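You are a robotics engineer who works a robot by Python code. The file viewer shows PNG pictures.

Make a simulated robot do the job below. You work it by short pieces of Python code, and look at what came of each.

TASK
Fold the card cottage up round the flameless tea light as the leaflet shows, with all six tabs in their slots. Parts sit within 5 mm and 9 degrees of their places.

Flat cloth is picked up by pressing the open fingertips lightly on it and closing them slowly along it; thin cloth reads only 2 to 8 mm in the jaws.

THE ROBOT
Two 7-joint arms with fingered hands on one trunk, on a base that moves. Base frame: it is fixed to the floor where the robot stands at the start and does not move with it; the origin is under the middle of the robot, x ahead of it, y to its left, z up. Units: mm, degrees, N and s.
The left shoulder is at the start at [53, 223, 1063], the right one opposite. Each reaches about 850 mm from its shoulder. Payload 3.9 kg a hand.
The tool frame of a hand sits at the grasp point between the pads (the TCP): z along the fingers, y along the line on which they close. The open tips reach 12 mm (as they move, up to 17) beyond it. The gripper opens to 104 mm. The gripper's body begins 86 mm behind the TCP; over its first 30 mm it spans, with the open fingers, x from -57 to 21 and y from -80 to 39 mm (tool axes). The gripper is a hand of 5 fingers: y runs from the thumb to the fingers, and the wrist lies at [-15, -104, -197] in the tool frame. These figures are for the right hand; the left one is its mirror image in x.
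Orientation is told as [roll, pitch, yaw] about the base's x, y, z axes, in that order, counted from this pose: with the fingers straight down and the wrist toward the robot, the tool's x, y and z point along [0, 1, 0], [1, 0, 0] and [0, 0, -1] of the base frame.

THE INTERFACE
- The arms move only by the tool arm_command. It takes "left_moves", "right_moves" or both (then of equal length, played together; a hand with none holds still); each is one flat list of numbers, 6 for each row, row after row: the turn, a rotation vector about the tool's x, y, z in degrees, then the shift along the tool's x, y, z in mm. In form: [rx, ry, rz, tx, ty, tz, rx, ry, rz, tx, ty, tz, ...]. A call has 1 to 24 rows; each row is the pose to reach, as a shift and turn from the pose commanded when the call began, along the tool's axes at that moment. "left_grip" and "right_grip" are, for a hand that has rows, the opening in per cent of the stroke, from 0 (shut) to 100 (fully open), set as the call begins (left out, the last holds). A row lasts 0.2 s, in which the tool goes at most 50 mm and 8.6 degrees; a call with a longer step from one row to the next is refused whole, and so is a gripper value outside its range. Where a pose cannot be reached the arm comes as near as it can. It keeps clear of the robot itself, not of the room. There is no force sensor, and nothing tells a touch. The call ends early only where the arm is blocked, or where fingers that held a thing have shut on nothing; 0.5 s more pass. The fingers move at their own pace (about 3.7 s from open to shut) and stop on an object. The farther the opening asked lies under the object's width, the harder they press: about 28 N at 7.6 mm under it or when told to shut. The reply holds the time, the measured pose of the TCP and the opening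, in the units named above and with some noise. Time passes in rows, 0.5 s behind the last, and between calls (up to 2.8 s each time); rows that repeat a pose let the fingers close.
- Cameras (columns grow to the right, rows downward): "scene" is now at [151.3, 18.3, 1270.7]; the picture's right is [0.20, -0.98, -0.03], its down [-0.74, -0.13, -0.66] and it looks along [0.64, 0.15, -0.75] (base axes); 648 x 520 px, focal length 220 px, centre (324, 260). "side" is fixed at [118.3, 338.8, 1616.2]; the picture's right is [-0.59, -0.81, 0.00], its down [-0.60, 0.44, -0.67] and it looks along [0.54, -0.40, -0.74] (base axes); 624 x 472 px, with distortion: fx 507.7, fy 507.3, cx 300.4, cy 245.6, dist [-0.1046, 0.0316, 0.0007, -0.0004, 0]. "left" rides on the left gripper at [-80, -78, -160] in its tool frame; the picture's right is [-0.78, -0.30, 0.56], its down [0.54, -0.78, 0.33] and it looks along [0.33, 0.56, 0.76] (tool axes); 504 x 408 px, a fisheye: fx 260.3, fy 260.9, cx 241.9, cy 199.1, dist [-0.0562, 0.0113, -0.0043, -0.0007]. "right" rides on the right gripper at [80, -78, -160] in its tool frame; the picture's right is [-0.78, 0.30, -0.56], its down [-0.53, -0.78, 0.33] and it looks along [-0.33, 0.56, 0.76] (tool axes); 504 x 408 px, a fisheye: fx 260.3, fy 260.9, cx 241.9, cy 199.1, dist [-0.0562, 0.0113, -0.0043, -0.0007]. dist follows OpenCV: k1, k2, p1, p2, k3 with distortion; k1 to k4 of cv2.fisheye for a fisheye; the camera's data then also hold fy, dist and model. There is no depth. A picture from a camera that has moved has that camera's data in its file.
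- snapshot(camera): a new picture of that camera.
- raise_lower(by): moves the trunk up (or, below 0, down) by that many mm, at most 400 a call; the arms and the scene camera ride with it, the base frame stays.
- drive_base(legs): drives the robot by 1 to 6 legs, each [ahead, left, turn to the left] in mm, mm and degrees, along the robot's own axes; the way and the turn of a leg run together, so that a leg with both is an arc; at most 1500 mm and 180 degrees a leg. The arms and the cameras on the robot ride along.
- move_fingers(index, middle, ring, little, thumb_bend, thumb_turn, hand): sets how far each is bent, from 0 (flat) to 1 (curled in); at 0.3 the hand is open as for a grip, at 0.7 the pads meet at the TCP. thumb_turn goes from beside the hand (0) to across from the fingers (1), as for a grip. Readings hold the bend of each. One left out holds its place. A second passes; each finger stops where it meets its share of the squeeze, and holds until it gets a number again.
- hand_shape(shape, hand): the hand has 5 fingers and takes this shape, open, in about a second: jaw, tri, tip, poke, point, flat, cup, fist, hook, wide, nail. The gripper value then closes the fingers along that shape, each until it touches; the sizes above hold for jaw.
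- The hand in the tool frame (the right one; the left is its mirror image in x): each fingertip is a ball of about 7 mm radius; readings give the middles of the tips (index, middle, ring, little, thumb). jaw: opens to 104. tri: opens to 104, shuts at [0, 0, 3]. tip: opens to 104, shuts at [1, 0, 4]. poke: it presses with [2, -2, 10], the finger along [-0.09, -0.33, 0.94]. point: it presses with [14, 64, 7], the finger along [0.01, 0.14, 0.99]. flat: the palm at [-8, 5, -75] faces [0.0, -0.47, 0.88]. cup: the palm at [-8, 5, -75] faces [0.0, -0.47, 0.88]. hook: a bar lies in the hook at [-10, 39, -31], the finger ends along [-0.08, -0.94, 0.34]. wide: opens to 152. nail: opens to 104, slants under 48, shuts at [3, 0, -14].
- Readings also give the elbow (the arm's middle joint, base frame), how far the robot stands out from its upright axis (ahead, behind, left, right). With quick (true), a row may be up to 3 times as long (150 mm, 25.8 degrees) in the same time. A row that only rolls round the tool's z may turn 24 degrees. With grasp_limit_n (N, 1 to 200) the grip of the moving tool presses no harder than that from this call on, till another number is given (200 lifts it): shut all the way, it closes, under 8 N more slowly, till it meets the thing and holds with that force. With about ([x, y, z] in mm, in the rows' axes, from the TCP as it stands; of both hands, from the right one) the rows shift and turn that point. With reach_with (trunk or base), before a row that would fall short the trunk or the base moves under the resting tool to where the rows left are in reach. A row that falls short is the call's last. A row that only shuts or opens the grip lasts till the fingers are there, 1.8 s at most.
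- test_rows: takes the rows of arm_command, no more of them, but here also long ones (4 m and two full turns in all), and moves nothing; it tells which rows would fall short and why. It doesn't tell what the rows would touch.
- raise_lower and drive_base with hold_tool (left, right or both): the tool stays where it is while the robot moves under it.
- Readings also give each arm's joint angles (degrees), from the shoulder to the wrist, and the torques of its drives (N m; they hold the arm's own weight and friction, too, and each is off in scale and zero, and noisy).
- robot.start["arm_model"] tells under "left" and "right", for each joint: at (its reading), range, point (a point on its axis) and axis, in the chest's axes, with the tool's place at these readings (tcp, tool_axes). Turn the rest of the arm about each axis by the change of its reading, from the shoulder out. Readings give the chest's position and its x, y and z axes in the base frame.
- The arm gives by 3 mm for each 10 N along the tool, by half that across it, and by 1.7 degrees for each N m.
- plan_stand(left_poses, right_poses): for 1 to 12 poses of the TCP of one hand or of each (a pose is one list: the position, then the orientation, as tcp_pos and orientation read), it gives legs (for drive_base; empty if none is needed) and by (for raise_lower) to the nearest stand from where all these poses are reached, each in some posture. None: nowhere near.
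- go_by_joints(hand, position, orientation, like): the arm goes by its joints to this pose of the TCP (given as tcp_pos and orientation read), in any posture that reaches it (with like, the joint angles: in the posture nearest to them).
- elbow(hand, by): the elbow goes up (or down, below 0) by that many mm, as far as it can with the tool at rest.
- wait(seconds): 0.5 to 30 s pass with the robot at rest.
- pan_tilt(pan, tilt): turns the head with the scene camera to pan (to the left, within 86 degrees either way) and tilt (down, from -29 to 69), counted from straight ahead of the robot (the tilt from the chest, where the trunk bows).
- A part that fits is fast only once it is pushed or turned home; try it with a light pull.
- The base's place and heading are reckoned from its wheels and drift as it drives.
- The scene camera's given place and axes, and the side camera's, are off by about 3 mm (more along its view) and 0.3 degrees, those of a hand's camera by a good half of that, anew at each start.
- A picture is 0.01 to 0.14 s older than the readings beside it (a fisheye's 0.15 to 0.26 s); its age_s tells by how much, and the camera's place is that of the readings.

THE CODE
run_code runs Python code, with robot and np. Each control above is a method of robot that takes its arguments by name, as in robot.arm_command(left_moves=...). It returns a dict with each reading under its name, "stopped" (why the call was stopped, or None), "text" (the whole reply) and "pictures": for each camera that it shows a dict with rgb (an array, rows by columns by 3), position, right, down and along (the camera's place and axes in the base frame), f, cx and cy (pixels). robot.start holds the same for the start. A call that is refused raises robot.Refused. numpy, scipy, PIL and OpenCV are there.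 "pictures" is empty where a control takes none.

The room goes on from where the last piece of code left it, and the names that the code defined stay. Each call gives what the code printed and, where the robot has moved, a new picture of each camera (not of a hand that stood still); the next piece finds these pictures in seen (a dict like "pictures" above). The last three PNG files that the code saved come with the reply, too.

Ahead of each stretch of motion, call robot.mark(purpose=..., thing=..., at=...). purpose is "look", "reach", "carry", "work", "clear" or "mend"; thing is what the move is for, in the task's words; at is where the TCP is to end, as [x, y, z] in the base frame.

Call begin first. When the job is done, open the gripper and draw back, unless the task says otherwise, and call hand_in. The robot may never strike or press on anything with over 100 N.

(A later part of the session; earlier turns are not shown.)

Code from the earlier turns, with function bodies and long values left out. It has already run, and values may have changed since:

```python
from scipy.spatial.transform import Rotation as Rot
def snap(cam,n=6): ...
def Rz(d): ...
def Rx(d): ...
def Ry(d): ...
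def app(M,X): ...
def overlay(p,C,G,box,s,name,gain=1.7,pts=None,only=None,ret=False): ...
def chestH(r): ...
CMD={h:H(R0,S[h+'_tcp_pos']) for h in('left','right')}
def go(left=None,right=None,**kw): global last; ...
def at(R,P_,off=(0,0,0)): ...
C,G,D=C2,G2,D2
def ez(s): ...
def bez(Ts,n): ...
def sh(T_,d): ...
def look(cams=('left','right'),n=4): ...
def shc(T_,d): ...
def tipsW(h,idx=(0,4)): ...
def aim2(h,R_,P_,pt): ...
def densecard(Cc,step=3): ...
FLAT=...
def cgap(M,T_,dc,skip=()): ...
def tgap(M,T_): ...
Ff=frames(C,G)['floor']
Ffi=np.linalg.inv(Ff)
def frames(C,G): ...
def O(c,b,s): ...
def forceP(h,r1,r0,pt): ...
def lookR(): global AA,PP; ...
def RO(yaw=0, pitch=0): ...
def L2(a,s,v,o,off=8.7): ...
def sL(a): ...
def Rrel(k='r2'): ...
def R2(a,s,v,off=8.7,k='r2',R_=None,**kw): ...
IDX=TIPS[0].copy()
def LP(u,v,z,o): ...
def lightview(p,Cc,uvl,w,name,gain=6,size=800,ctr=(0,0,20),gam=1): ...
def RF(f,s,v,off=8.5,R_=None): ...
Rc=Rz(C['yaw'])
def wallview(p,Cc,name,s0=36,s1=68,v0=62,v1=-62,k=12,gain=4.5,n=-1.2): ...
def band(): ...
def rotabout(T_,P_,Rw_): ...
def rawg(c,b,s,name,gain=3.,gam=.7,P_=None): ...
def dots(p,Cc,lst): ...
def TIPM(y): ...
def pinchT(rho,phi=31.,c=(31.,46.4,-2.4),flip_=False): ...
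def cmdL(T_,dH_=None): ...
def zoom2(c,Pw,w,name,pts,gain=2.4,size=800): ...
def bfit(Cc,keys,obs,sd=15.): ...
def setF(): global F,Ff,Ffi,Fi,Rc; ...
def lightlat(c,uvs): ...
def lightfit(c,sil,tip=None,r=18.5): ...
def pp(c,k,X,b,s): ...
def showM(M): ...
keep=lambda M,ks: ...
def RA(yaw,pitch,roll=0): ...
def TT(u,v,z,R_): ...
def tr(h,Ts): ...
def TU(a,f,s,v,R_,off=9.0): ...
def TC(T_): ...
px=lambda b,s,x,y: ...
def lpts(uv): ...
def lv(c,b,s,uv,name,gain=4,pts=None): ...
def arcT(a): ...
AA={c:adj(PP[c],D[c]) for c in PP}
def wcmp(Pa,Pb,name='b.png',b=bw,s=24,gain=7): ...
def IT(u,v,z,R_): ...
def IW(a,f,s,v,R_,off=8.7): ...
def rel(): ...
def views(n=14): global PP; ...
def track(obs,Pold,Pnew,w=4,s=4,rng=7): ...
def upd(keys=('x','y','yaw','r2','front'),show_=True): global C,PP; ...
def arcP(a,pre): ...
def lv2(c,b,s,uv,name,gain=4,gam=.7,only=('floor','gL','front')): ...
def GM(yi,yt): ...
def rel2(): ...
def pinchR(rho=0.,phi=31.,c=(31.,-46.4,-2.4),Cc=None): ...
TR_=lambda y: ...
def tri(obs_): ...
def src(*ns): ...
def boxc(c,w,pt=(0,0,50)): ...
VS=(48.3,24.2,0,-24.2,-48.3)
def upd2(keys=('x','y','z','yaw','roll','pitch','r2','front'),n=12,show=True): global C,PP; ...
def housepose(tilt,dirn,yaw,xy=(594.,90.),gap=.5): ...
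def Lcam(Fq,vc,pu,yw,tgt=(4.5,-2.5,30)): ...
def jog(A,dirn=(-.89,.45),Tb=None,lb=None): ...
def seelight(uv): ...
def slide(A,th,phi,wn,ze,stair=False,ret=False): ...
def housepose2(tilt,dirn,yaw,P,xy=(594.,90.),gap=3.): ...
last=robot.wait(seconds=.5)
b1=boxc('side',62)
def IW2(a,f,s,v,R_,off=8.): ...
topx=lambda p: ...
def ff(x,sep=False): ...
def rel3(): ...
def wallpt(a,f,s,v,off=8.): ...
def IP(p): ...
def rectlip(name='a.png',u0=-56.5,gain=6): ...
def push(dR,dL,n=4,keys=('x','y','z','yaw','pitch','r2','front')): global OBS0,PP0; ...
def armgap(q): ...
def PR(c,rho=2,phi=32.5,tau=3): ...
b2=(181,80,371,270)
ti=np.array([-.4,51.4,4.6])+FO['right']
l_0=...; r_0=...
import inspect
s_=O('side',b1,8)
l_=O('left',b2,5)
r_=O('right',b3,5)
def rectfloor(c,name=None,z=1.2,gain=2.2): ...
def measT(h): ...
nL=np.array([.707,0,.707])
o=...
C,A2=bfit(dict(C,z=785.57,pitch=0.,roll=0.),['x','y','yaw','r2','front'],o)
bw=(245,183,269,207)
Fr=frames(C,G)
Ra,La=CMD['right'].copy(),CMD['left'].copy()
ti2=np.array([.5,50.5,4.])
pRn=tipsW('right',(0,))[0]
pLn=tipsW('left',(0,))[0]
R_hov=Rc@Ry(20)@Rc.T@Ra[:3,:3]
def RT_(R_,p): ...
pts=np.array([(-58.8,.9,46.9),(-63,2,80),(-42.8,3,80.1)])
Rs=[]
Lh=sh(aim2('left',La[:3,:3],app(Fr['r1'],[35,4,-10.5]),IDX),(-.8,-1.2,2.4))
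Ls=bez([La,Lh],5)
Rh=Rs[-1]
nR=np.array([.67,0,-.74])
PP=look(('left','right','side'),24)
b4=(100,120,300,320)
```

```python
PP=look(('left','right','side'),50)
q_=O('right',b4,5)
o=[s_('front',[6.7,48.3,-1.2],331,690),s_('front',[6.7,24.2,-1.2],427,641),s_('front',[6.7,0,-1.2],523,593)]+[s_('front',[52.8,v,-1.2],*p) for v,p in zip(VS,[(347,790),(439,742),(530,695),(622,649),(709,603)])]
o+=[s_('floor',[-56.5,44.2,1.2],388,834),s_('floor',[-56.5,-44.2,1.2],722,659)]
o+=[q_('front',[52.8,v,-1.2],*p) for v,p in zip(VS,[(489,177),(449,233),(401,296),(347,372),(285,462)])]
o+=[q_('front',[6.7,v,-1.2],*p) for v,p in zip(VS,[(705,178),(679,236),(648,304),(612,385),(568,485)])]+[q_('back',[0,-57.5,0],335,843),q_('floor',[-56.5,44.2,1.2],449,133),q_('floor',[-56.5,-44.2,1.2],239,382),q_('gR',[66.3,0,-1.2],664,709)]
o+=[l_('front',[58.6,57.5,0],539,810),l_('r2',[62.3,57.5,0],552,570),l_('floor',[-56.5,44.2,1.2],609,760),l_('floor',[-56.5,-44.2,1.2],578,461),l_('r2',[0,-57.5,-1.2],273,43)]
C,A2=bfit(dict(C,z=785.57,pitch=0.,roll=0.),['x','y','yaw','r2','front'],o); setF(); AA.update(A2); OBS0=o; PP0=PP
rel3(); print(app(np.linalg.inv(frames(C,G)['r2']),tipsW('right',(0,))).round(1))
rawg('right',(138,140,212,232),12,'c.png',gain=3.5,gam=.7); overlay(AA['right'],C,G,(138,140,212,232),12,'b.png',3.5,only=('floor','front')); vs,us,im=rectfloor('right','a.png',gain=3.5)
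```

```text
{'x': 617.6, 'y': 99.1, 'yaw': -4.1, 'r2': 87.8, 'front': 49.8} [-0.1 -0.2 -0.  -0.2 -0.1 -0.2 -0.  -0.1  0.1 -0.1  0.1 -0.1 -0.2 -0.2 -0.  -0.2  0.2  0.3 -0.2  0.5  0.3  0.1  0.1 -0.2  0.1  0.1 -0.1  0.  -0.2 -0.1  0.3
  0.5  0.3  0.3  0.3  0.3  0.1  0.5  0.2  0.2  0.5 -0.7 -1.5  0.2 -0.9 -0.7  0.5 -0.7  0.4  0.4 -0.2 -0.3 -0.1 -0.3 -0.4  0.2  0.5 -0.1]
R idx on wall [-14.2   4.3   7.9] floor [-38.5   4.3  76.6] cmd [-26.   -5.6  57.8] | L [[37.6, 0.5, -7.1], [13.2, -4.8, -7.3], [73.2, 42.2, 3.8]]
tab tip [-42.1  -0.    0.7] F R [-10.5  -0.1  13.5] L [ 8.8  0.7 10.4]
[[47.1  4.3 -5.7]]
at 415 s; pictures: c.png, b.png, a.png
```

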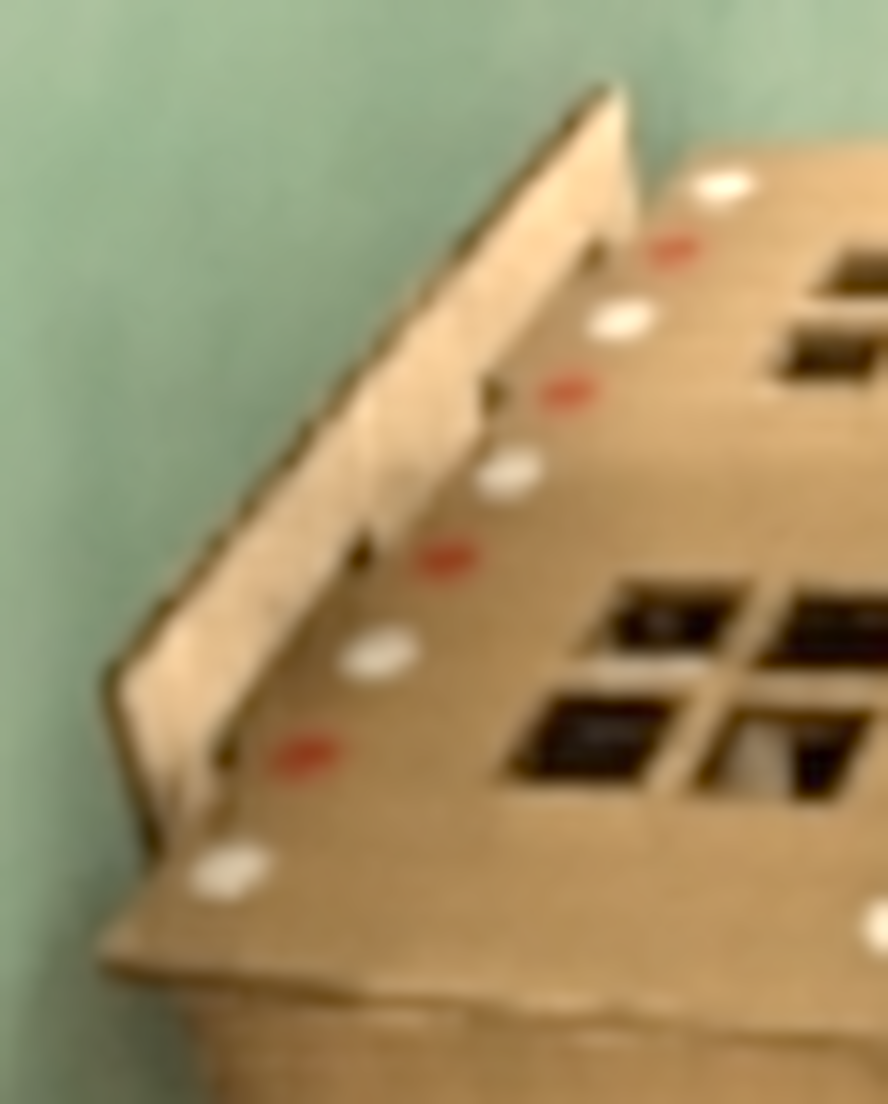

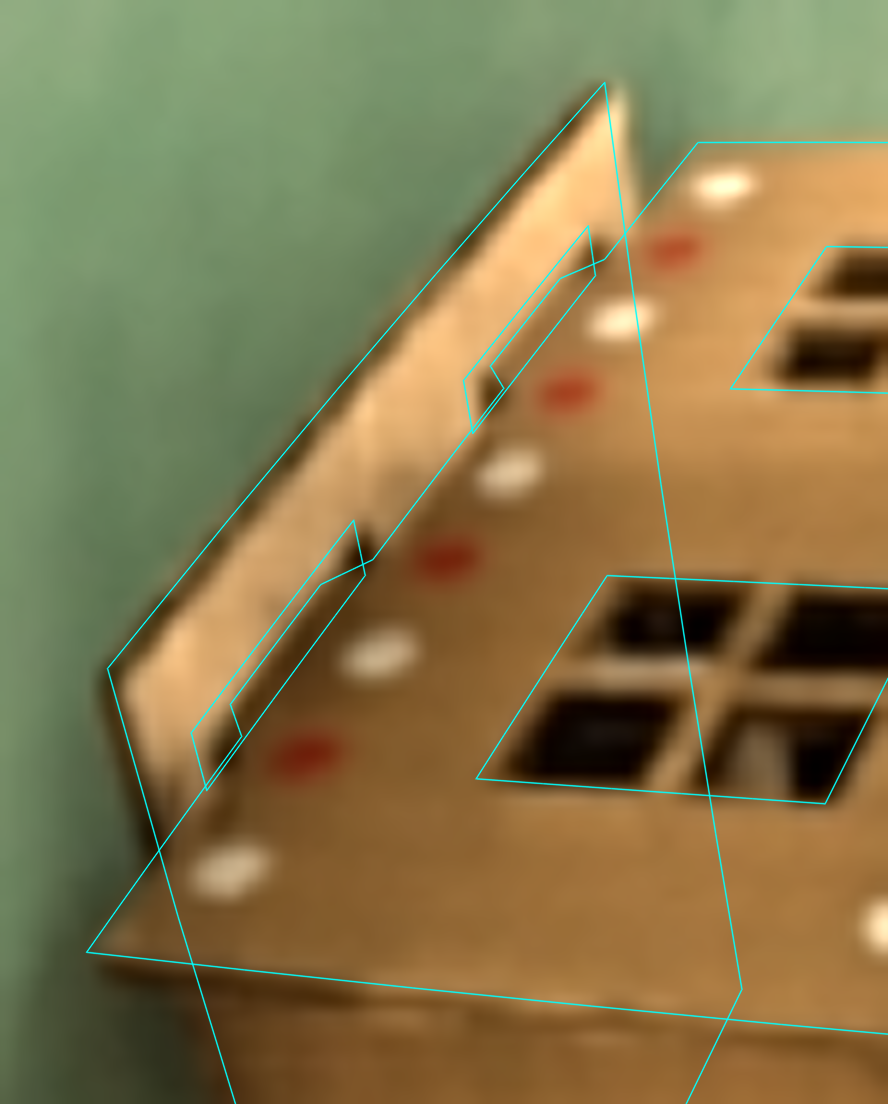

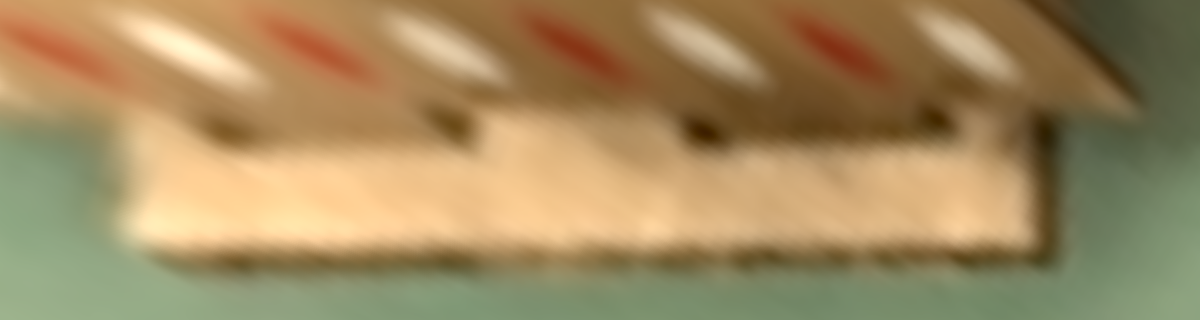

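```python
AA['right']['rgb']=snap('right',150)['rgb']
lv2('right',(176,184,220,210),16,(-2.7,-.5),'a.png',gain=9,gam=.7,only=('front',))
lv2('right',(196,154,236,178),16,(-2.7,-.5),'b.png',gain=9,gam=.7,only=('front',))
print(app(Ffi,AA['right']['position']),app(Ffi,AA['left']['position']))
```

```text
[-160.74 -180.38  105.06] [-40.42 195.85 190.37]
at 415 s; pictures: a.png, b.png
```

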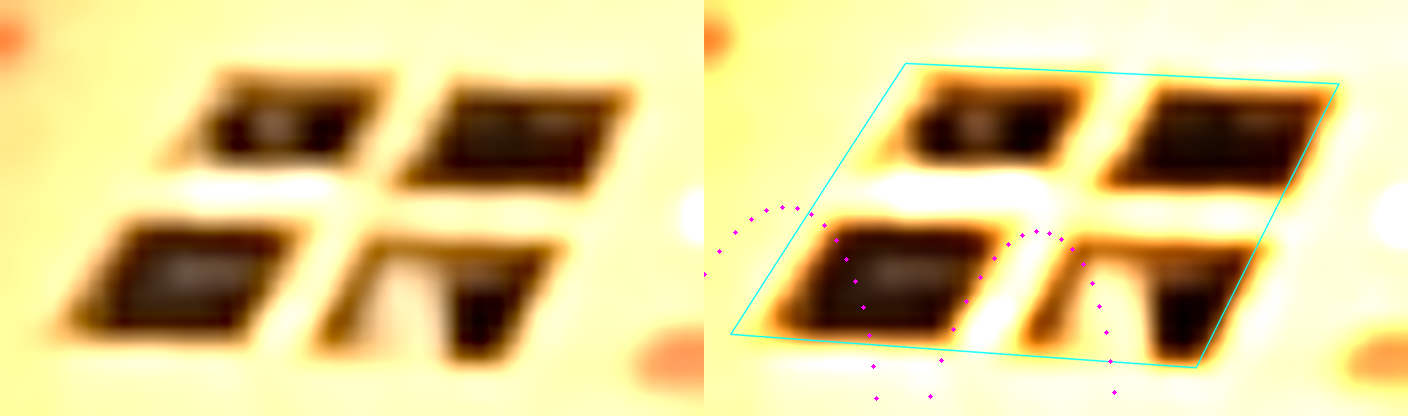

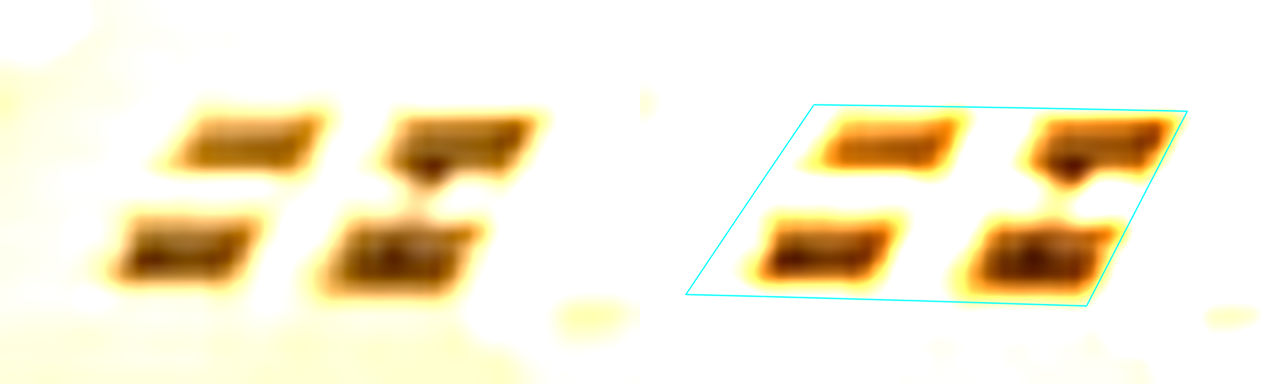

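```python
HIST={'t415':(dict(C),{k:dict(v) for k,v in AA.items()})}
Ra,La=CMD['right'].copy(),CMD['left'].copy()
dRu=-(nR*19+[0,-8,0]); dLu=np.array([12,2,18.])
Rs=[];Ls=[]
for a,c_,h_ in ((.08,0,0),(.25,0,0),(.48,0,0),(.7,0,0),(.88,0,.3),(1,1,1),(1,3,2.5),(1,6,4.5),(1,10,7)):
    Rs.append(shc(Ra,dRu*a-nR*c_+[-h_,0,0])); Ls.append(shc(La,dLu*a+nL*c_+[h_,0,0]))
def camT(h,R_,pc):
    # pose that puts the camera at floor point pc, using the present camera-to-reading offset
    cp=np.array([80 if h=='right' else -80,-78,-160.]); off=np.array(AA[h]['position'])-app(measT(h),cp)
    return at(R_,app(Ff,pc)-off,cp)
Rf=camT('right',Rc@Ry(-17)@Rc.T@Ra[:3,:3],(-198,-155,84)); Lf=camT('left',La[:3,:3],(14.5,197,231.5))
Rs+=bez([Rs[-1],shc(Rs[-1],(-12,2,8)),Rf],5); Ls+=bez([Ls[-1],shc(Ls[-1],(12,0,10)),Lf],5)
for T_ in Rs[8:]: print(app(Ffi@T_,[ti2,[.2,-51.9,3.1]]).round(0).tolist())
print(app(Ffi@Lf,IDX).round(0),tr('right',Rs)[:30],tr('left',Ls)[:30])
```

```text
[[-51.0, 4.0, 81.0], [-23.0, -94.0, 72.0]]
[[-55.0, 5.0, 83.0], [-27.0, -93.0, 75.0]]
[[-59.0, 8.0, 85.0], [-30.0, -90.0, 78.0]]
[[-61.0, 13.0, 85.0], [-32.0, -85.0, 81.0]]
[[-61.0, 18.0, 84.0], [-32.0, -80.0, 82.0]]
[[-60.0, 20.0, 83.0], [-31.0, -78.0, 83.0]]
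[ 68.   7. 113.] every row is in reach
right fi every row is in reach
left fin
at 415 s; pictures: scene, side
```

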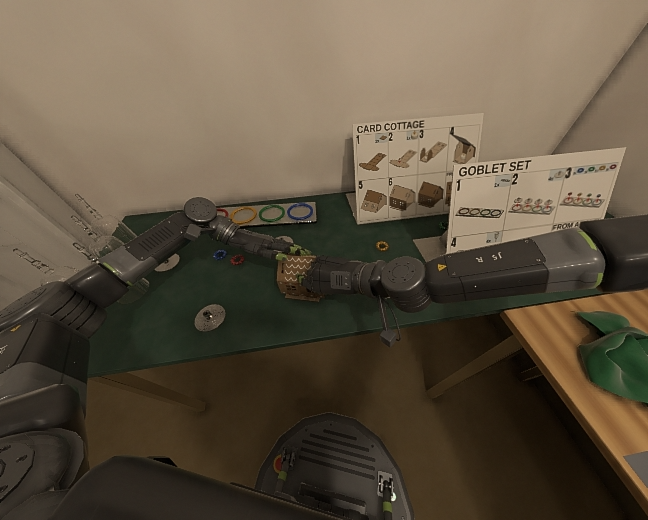

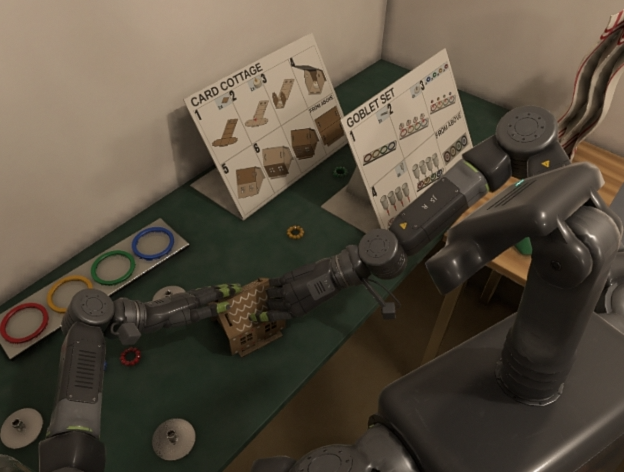

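```python
Rf=camT('right',Rc@Ry(-17)@Rc.T@Ra[:3,:3],(-210,-165,87)); Rs=Rs[:9]; Rs+=bez([Rs[-1],shc(Rs[-1],(-12,2,6)),Rf],5)
print(tr('right',Rs)[:30])
robot.mark(purpose='clear',thing='card cottage',at=Rf[:3,3].round(1).tolist())
go(left=Ls+[Lf],right=Rs+[Rf])
PP=look(('left','right','side'),60)
rawg('side',b1,8,'a.png',gain=1.7,gam=.8); b5=(200,100,390,290); rawg('left',b5,5,'b.png',gain=2.4,gam=.7); rawg('right',b4,5,'c.png',gain=3,gam=.7)
```

```text
every row is in reach
right fi
t 418.5 stopped None
left tcp [662.7, 184.2, 858.8] [-30.1, -11.2, -75.4] err [-0.37 -1.65  3.91 -0.22  0.04  0.06] open 96.0
   q [73.0, 49.3, -57.1, 69.5, 125.3, -87.3, -44.7] tau [17.39, 4.48, 6.1, 1.82, 1.12, 0.12, -0.15]
   bend [0.0, 0.0, 0.0, 0.0, 0.71, 0.0] tips [[-10.7, 96.3, -24.1], [10.9, 106.1, -19.9], [33.1, 97.9, -24.4], [54.6, 74.8, -36.5], [-39.7, 55.9, -47.3]]
right tcp [554.3, 64.3, 874.3] [-65.0, -0.7, 102.8] err [ 0.22 -0.02  1.06  0.12  0.07 -0.1 ] open 88.3
   q [111.4, 16.8, -122.3, 129.9, -9.2, -48.3, 39.2] tau [11.08, 0.37, 5.13, 0.2, -0.75, -0.16, 0.21]
   bend [0.36, 0.93, 0.95, 0.96, 0.35, 0.98] tips [[-0.5, 50.8, 3.9], [-9.2, -5.1, -46.8], [-24.8, -7.0, -55.7], [-36.3, -8.0, -62.5], [0.2, -51.9, 3.1]]
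at 418 s; pictures: scene, right, left, side, a.png, b.png, c.png
```

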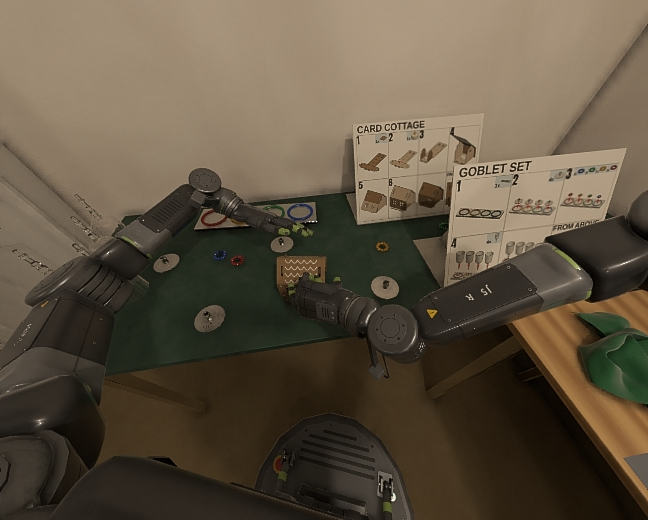

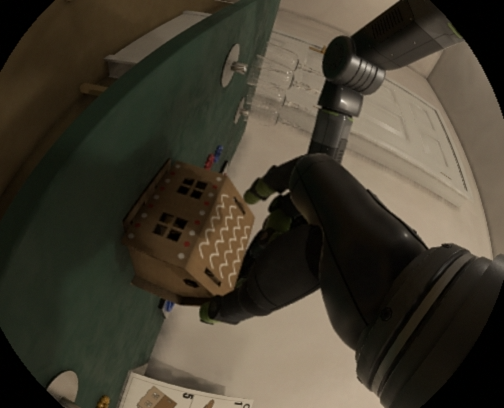

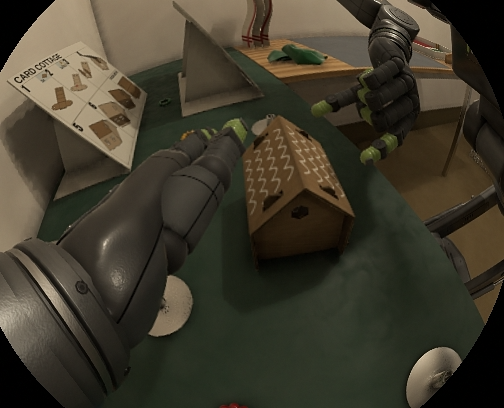

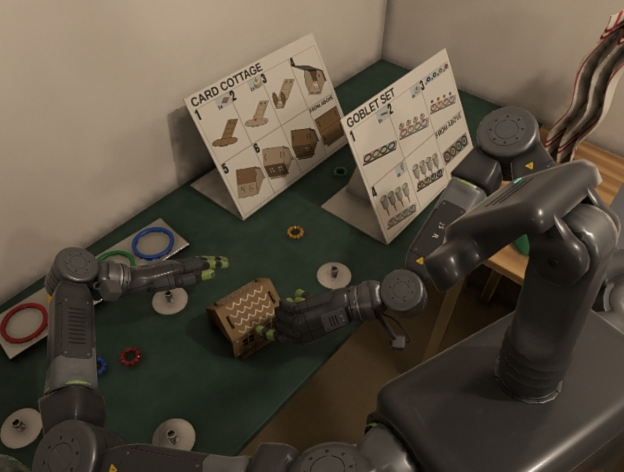

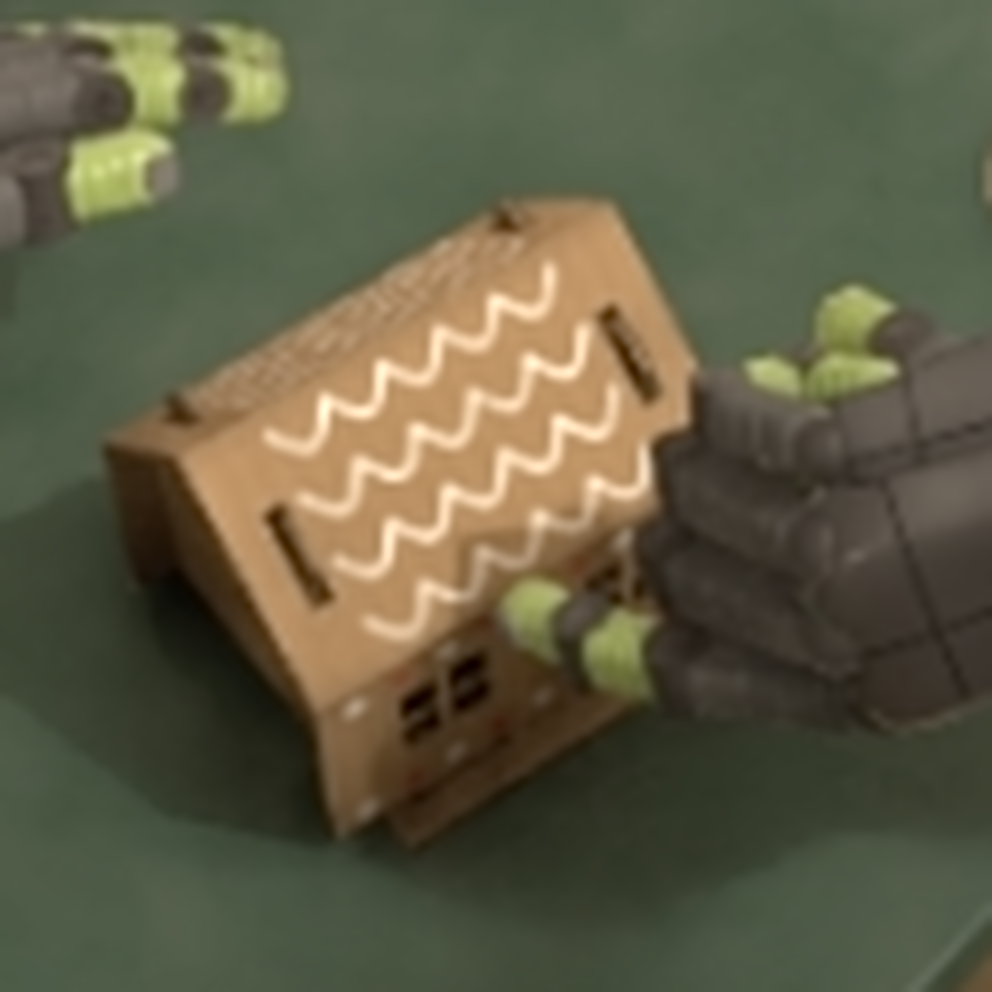

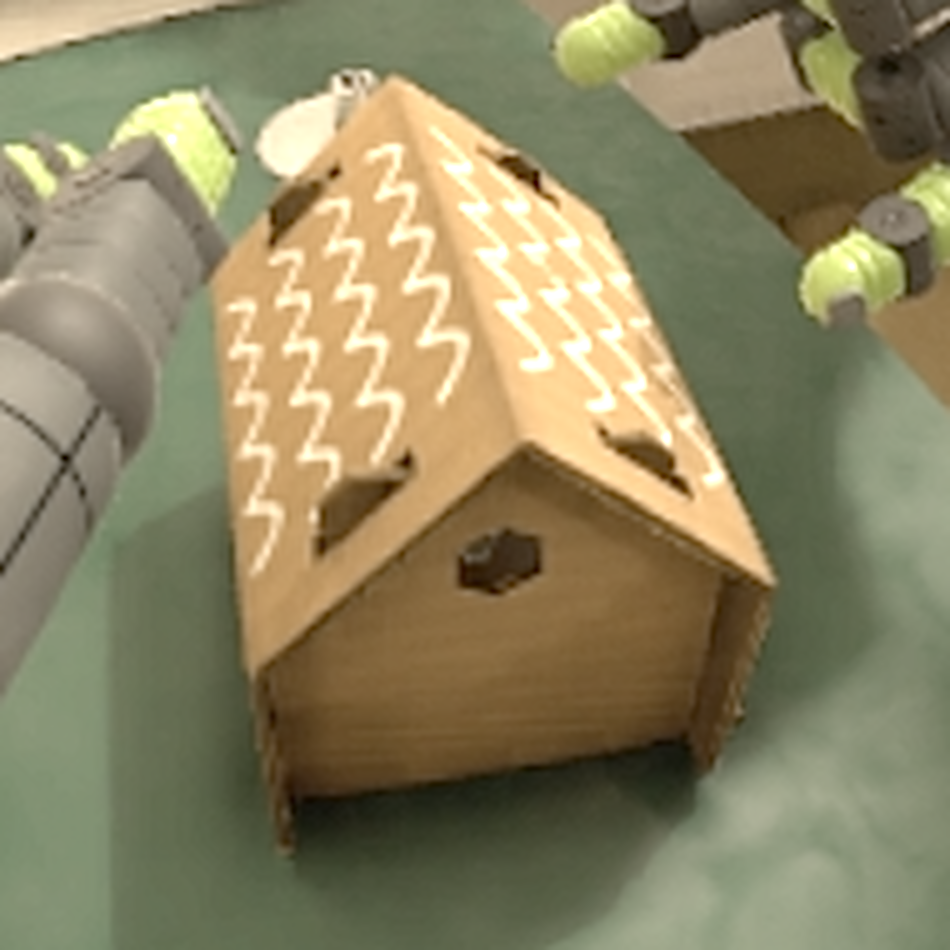

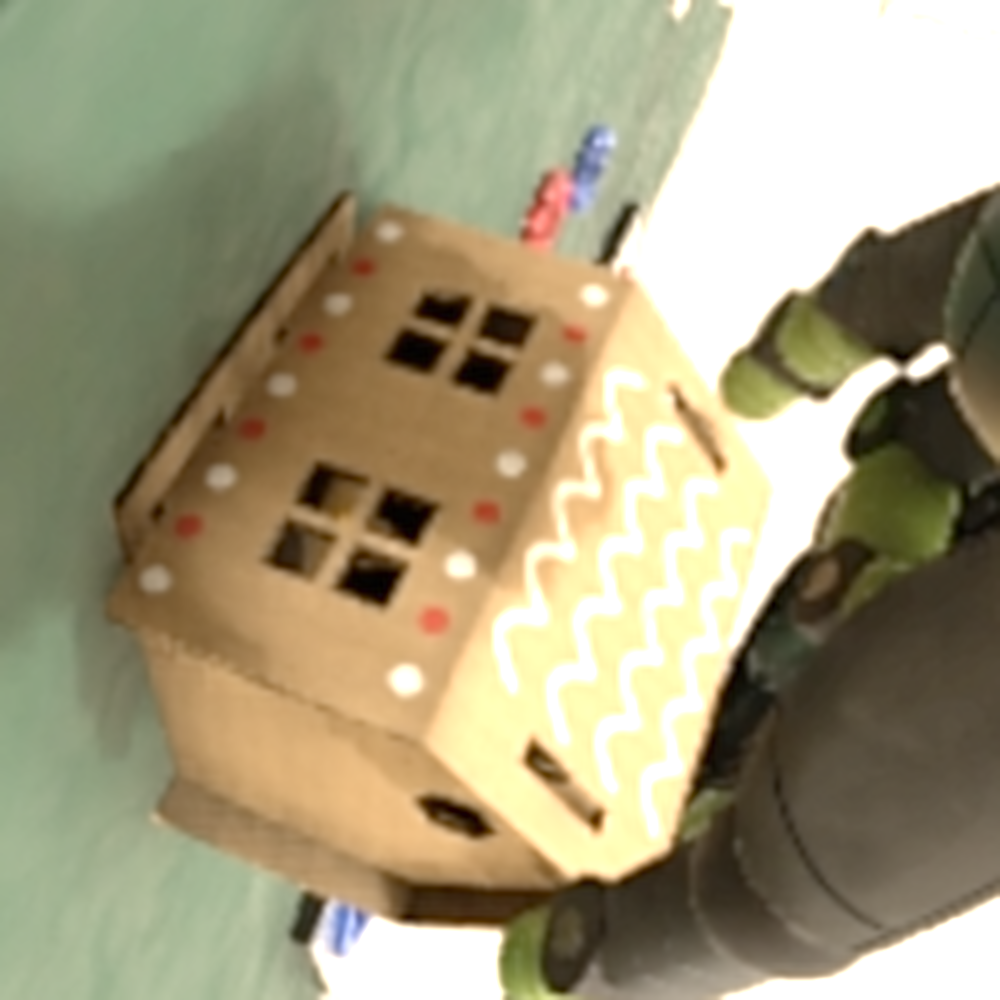

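```python
PP=look(('left','right'),200); PP['side']=snap('side',40)
m_=O('left',b5,5)
o=[s_('front',[6.7,48.3,-1.2],355,707),s_('front',[6.7,24.2,-1.2],446,650),s_('front',[52.8,48.3,-1.2],367,807),s_('front',[52.8,24.2,-1.2],456,750),s_('front',[52.8,0,-1.2],543,695),
 s_('r2',[0,-57.5,-1.2],610,203),s_('r2',[0,57.5,-1.2],179,457),s_('r1',[0,57.5,-1.2],103,443),s_('floor',[-56.5,44.2,1.2],410,849)]
o+=[q_('front',[52.8,v,-1.2],*p) for v,p in zip(VS,[(388,231),(338,303),(282,384),(221,477),(154,579)])]
o+=[q_('front',[6.7,v,-1.2],*p) for v,p in zip(VS,[(594,294),(554,373),(510,464),(460,565),(406,679)])]+[q_('back',[0,-57.5,0],153,816),q_('floor',[-56.5,44.2,1.2],352,191),q_('floor',[-56.5,-44.2,1.2],119,506),q_('gR',[66.3,0,-1.2],456,815)]
o+=[m_('front',[58.6,57.5,0],704,775),m_('r2',[62.3,57.5,0],773,586),m_('r2',[0,-57.5,-1.2],396,74),m_('r2',[0,57.5,0],526,447),m_('r1',[0,57.5,0],255,675),m_('back',[0,57.5,0],285,856),m_('gL',[66.3,0,-1.2],499,561)]
C,A2=bfit(dict(C,z=785.57,pitch=0.,roll=0.),['x','y','yaw','back','r1','r2','front'],o); setF(); AA.update(A2); OBS0=o; PP0=PP
HIST['t418']=(dict(C),{k:dict(v) for k,v in AA.items()})
print(app(Ffi,AA['right']['position']),app(Ffi,AA['left']['position']))
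lv2('left',(288,200,312,224),27,(-2.7,-.5),'a.png')
lv2('right',(148,208,192,246),16,(-2.7,-.5),'b.png',gain=5,gam=.7,only=('front',))
lv2('right',(172,174,212,204),16,(-2.7,-.5),'c.png',gain=6,gam=.7,only=('front',))
```

```text
{'x': 617.2, 'y': 102.1, 'yaw': 1.9, 'back': 90.9, 'r1': 44.3, 'r2': 87.1, 'front': 50.6} [-0.1 -0.1 -0.1 -0.1  0.1 -0.2 -0.1 -0.1 -0.3 -0.1  0.2  0.2  0.   0.5 -0.5 -0.2  0.3 -0.4  0.2  0.1 -0.  -0.  -0.1  0.1 -0.2 -0.1  0.1  0.1  0.1  0.2  0.2
 -0.   0.  -0.3  0.  -0.1 -0.1  0.1  0.3  0.3 -0.6  0.1 -0.  -0.2  0.2 -0.1  0.3 -0.4 -0.2  0.3 -0.1  0.3  0.1 -0.3  0.1  0.4  0.1 -0.9 -0.1  0.4]
[-226.52 -143.75   87.63] [ 32.85 187.92 231.57]
at 418 s; pictures: a.png, b.png, c.png
```

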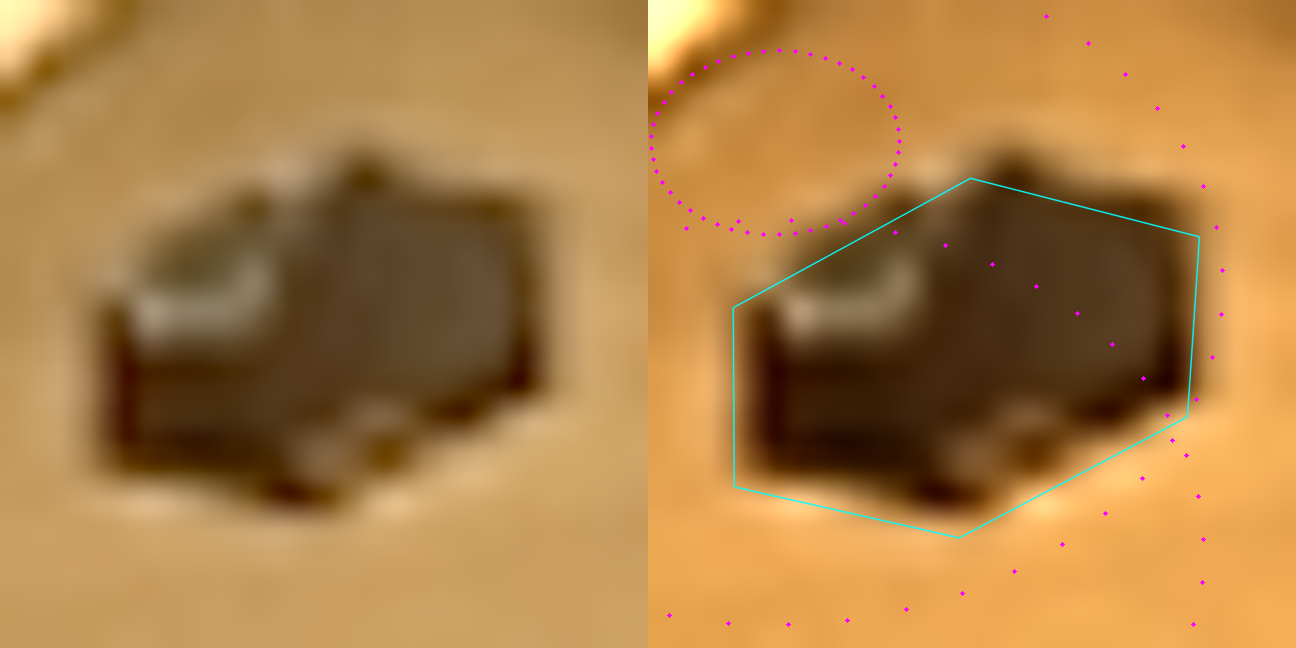

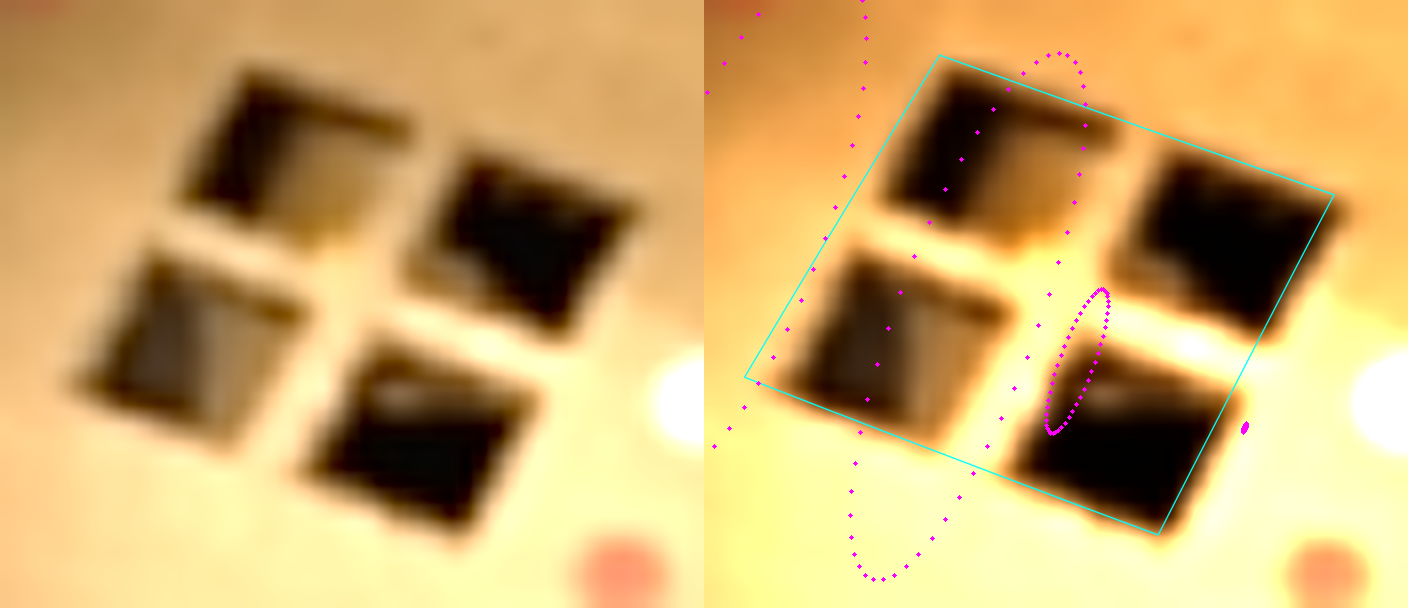

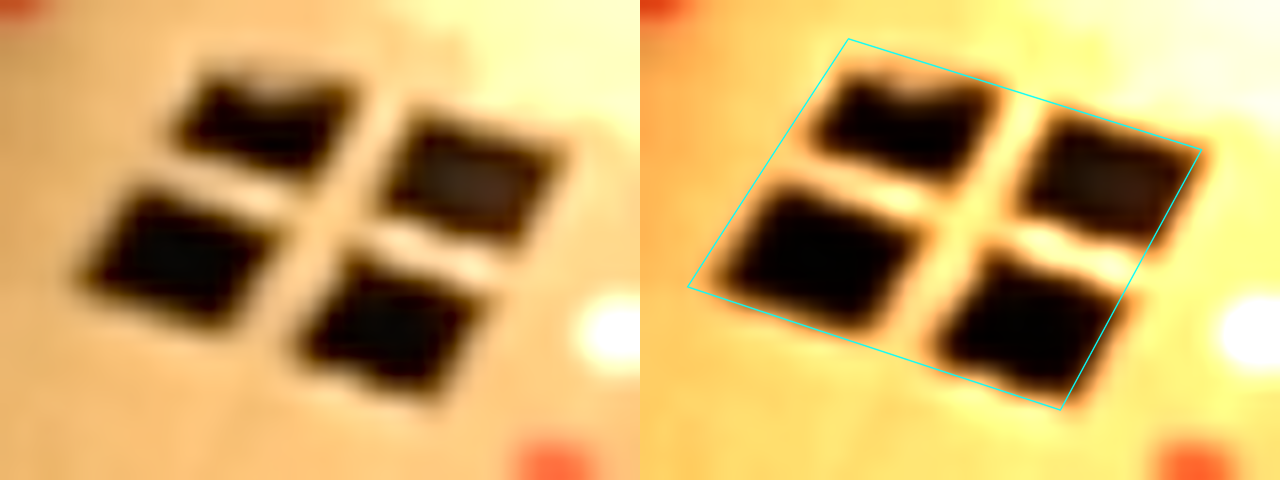

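```python
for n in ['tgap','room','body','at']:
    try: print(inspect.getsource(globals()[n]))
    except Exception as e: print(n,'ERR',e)
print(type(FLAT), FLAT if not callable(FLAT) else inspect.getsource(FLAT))
print(last['left_elbow'],last['right_elbow'],chestH(last).round(2))
```

```text
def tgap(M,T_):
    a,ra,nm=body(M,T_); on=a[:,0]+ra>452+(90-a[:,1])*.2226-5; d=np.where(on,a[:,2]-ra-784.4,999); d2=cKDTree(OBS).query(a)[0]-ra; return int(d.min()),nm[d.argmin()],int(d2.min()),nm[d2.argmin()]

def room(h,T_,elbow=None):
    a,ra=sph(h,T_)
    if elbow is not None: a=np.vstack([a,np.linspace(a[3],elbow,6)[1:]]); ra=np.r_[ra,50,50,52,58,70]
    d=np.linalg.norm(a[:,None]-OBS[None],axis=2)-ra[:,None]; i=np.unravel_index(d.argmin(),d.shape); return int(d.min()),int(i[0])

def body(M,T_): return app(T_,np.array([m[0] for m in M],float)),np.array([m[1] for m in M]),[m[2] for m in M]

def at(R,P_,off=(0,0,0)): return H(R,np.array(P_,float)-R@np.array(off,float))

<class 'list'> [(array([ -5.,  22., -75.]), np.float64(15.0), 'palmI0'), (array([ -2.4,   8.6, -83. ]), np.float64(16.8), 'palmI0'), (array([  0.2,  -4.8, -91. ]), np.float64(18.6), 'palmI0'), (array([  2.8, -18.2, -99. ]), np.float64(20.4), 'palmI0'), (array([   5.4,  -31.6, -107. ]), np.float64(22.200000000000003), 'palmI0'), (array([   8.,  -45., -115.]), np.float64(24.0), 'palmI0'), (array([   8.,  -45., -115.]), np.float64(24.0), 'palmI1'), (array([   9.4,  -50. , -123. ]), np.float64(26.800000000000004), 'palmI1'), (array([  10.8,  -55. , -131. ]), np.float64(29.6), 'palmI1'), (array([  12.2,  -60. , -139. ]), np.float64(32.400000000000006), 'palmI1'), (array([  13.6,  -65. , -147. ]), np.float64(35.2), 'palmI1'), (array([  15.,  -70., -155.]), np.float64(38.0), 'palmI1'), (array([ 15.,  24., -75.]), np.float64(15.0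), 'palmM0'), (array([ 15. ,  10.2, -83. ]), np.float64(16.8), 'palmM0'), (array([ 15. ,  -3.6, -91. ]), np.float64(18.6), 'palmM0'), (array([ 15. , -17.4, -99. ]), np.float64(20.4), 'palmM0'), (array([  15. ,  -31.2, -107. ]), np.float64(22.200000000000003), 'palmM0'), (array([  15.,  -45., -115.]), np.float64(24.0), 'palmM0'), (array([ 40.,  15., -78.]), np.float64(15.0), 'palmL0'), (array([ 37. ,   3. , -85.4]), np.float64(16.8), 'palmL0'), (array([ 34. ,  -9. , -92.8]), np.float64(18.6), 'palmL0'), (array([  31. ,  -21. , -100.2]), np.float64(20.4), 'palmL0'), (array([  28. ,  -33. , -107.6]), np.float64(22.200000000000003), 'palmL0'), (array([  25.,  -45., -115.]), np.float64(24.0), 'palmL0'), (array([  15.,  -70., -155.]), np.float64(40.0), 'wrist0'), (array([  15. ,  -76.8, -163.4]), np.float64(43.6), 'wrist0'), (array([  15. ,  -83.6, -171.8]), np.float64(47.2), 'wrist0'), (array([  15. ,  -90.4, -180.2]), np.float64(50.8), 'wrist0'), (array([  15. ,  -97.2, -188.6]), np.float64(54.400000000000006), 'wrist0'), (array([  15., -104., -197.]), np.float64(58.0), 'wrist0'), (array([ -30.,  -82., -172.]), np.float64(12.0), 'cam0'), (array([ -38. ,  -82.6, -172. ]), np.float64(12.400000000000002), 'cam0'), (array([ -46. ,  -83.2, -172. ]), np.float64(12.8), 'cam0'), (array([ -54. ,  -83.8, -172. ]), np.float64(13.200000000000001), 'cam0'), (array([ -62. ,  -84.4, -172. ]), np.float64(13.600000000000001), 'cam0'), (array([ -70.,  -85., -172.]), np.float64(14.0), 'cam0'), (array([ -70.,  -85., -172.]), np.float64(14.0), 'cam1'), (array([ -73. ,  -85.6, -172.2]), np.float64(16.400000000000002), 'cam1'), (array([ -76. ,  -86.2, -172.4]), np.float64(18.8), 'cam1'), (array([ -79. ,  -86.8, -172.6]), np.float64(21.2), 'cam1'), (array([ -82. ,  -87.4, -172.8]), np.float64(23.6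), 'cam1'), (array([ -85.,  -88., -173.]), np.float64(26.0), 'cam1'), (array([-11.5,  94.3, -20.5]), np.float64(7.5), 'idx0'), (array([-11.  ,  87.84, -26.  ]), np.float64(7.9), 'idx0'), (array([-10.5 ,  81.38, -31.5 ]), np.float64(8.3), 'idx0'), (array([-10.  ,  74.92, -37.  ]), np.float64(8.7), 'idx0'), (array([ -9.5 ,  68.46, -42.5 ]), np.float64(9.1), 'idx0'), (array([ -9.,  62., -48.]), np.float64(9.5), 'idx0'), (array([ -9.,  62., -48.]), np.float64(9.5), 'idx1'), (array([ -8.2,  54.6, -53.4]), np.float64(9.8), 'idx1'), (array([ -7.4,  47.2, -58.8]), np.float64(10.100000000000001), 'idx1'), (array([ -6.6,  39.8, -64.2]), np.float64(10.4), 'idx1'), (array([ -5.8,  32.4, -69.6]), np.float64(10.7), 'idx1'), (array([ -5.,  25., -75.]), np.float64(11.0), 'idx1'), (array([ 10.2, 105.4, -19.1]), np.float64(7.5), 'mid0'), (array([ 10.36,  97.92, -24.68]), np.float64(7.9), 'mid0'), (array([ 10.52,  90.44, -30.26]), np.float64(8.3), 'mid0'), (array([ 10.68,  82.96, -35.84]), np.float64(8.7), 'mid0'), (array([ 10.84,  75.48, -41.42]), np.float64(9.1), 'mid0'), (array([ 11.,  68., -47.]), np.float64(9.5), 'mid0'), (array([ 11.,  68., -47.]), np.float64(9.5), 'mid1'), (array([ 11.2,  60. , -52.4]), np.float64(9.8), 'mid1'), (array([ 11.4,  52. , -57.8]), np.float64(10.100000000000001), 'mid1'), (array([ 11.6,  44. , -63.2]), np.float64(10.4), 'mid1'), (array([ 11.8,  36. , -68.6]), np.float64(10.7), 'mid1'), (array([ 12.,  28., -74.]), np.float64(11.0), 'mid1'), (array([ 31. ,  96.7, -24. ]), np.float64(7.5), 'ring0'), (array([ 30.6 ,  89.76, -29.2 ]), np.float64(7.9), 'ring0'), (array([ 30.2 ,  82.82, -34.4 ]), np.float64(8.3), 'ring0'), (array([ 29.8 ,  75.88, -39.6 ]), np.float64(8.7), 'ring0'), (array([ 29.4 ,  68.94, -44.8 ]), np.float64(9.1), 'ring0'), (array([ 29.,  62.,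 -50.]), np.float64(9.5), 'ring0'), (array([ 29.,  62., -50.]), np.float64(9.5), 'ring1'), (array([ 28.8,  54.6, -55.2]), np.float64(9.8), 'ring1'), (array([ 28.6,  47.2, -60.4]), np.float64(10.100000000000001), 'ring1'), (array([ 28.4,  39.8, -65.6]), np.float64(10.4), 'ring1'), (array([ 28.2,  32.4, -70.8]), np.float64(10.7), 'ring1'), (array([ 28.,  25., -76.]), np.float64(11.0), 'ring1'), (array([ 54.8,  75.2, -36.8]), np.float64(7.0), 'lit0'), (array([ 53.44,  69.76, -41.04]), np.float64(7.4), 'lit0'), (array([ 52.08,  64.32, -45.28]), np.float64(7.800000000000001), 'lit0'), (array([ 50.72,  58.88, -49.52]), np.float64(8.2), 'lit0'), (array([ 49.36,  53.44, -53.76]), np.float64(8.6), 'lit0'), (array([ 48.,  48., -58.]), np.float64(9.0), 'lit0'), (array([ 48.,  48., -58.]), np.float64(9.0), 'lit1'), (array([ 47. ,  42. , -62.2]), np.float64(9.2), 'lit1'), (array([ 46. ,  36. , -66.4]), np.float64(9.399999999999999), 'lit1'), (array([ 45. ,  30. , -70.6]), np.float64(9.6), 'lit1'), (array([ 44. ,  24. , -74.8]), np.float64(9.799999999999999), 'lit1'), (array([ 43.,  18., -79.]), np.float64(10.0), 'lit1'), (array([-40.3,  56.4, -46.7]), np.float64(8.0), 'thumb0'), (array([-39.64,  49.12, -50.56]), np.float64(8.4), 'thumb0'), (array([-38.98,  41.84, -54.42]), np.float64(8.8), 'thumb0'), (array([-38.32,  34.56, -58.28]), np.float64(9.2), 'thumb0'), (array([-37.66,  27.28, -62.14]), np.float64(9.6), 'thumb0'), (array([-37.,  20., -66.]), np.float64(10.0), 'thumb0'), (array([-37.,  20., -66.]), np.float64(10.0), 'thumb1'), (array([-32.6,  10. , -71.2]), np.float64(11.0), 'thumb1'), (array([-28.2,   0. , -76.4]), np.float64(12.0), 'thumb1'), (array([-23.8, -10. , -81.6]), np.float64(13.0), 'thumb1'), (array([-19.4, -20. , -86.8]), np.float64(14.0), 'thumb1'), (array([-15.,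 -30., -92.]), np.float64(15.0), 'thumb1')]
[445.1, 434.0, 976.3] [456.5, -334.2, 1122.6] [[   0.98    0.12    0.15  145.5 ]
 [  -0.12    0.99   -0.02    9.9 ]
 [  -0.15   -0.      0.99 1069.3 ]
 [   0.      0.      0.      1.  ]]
at 418 s; pictures: none, as the robot has not moved
```

```python
La=CMD['left'].copy(); Ra=CMD['right'].copy(); dc=densecard(C)
fdir=La[:3,:3]@np.array([0,.8,.6]); dtap=np.array([-np.cos(np.radians(17)),np.sin(np.radians(17)),0])
IDX2=np.array(last['left_fingertips'][0],float)
corr=(measT('left')-aim2('left',measT('left')[:3,:3],tipsW('left',(0,))[0],IDX2))[:3,3]; print('corr',corr.round(1))
def Ltap(dp,dr,dy,p=(52,-14,42)):
    R_=Rz(dy)@Rc@Rx(dp)@Rc.T@Rot.from_rotvec(fdir*np.radians(dr)).as_matrix()@La[:3,:3]
    return at(R_,app(Ff,p),IDX2)
Ch_=chestH(last); SH=app(Ch_,robot.start['arm_model']['left']['point'][1])
print(SH, np.linalg.norm(app(La,[15,-104,-197])-SH))
for dp in (10,20,30):
  for dr in (-10,0,10):
    for dy in (-10,-20,-30):
        T_=Ltap(dp,dr,dy); T1=shc(T_,-57*dtap)
        print(dp,dr,dy,cgap(FLAT,T_,dc),cgap(FLAT,T_,dc,skip=('idx0',)),tgap(FLAT,T_),tgap(FLAT,T1)[2:],int(np.linalg.norm(app(T1,[15,-104,-197])-SH)))
```

```text
corr [0.3 0.3 4.9]
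[ 210.47  225.57 1063.82] 544.337155316789
10 -10 -10 (-2.8, 'idx0', 'back') (-0.5, 'thumb0', 'r1') (8, 'lit0', 34, 'palmL0') (33, 'palmL0') 614
10 -10 -20 (-2.4, 'idx0', 'back') (4.2, 'thumb0', 'r1') (8, 'lit0', 30, 'palmL0') (47, 'palmL0') 648
10 -10 -30 (-2.0, 'idx0', 'back') (9.0, 'thumb0', 'r1') (8, 'lit0', 34, 'palmL0') (61, 'palmM0') 678
10 0 -10 (-4.5, 'thumb0', 'r1') (-4.5, 'thumb0', 'r1') (16, 'ring0', 36, 'palmL0') (41, 'palmL0') 613
10 0 -20 (-2.0, 'idx0', 'back') (0.6, 'thumb0', 'r1') (16, 'ring0', 35, 'palmL0') (54, 'palmM0') 646
10 0 -30 (-1.5, 'idx0', 'back') (5.9, 'thumb0', 'r1') (16, 'ring0', 41, 'palmL0') (62, 'thumb1') 676
10 10 -10 (-8.1, 'thumb0', 'r1') (-8.1, 'thumb0', 'r1') (21, 'ring0', 41, 'palmL0') (50, 'palmL0') 610
10 10 -20 (-2.6, 'thumb0', 'r1') (-2.6, 'thumb0', 'r1') (21, 'ring0', 42, 'palmL0') (57, 'palmI0') 643
10 10 -30 (-1.0, 'idx0', 'back') (3.0, 'thumb0', 'r1') (21, 'ring0', 48, 'palmL0') (59, 'thumb1') 673
20 -10 -10 (-2.8, 'idx0', 'back') (2.4, 'thumb0', 'r1') (13, 'ring0', 48, 'palmL0') (49, 'palmL0') 603
20 -10 -20 (-2.3, 'idx0', 'back') (6.3, 'thumb0', 'r1') (13, 'ring0', 47, 'palmL0') (61, 'palmL0') 633
20 -10 -30 (-1.9, 'idx0', 'back') (10.3, 'thumb0', 'r1') (13, 'ring0', 52, 'palmL0') (76, 'palmL0') 661
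20 0 -10 (-2.2, 'idx0', 'back') (-1.0, 'thumb0', 'r1') (17, 'ring0', 52, 'palmL0') (57, 'palmL0') 602
20 0 -20 (-1.8, 'idx0', 'back') (3.2, 'thumb0', 'r1') (17, 'ring0', 53, 'palmL0') (70, 'palmL0') 632
20 0 -30 (-1.3, 'idx0', 'back') (7.8, 'thumb0', 'r1') (17, 'ring0', 60, 'palmL0') (79, 'palmI0') 659
20 10 -10 (-4.2, 'thumb0', 'r1') (-4.2, 'thumb0', 'r1') (22, 'ring0', 57, 'palmL0') (66, 'palmL0') 600
20 10 -20 (-1.2, 'idx0', 'back') (0.5, 'thumb0', 'r1') (22, 'ring0', 60, 'palmL0') (75, 'palmM0') 629
20 10 -30 (-0.8, 'idx0', 'back') (5.7, 'thumb0', 'r1') (22, 'ring0', 67, 'palmL0') (78, 'thumb1') 656
30 -10 -10 (-2.7, 'idx0', 'back') (4.3, 'thumb0', 'r1') (16, 'ring0', 59, 'lit0') (65, 'palmL0') 595
30 -10 -20 (-2.3, 'idx0', 'back') (7.2, 'thumb0', 'r1') (16, 'ring0', 63, 'lit1') (75, 'palmL0') 621
30 -10 -30 (-1.8, 'idx0', 'back') (10.5, 'thumb0', 'r1') (16, 'ring0', 69, 'palmL0') (88, 'palmL0') 644
30 0 -10 (-2.1, 'idx0', 'back') (1.3, 'thumb0', 'r1') (19, 'ring0', 65, 'lit1') (73, 'palmL0') 594
30 0 -20 (-1.7, 'idx0', 'back') (4.8, 'thumb0', 'r1') (19, 'ring0', 70, 'palmL0') (84, 'palmL0') 619
30 0 -30 (-1.2, 'idx0', 'back') (8.6, 'thumb0', 'r1') (19, 'ring0', 76, 'palmL0') (93, 'palmM0') 642
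30 10 -10 (-1.5, 'idx0', 'back') (-1.3, 'thumb0', 'r1') (22, 'mid0', 73, 'lit1') (81, 'palmL0') 592
30 10 -20 (-1.1, 'idx0', 'back') (2.7, 'thumb0', 'r1') (22, 'mid0', 77, 'palmL0') (90, 'palmM0') 617
30 10 -30 (-0.5, 'idx0', 'back') (7.1, 'thumb0', 'r1') (22, 'mid0', 84, 'palmL0') (95, 'palmI0') 639
at 418 s; pictures: none, as the robot has not moved
```

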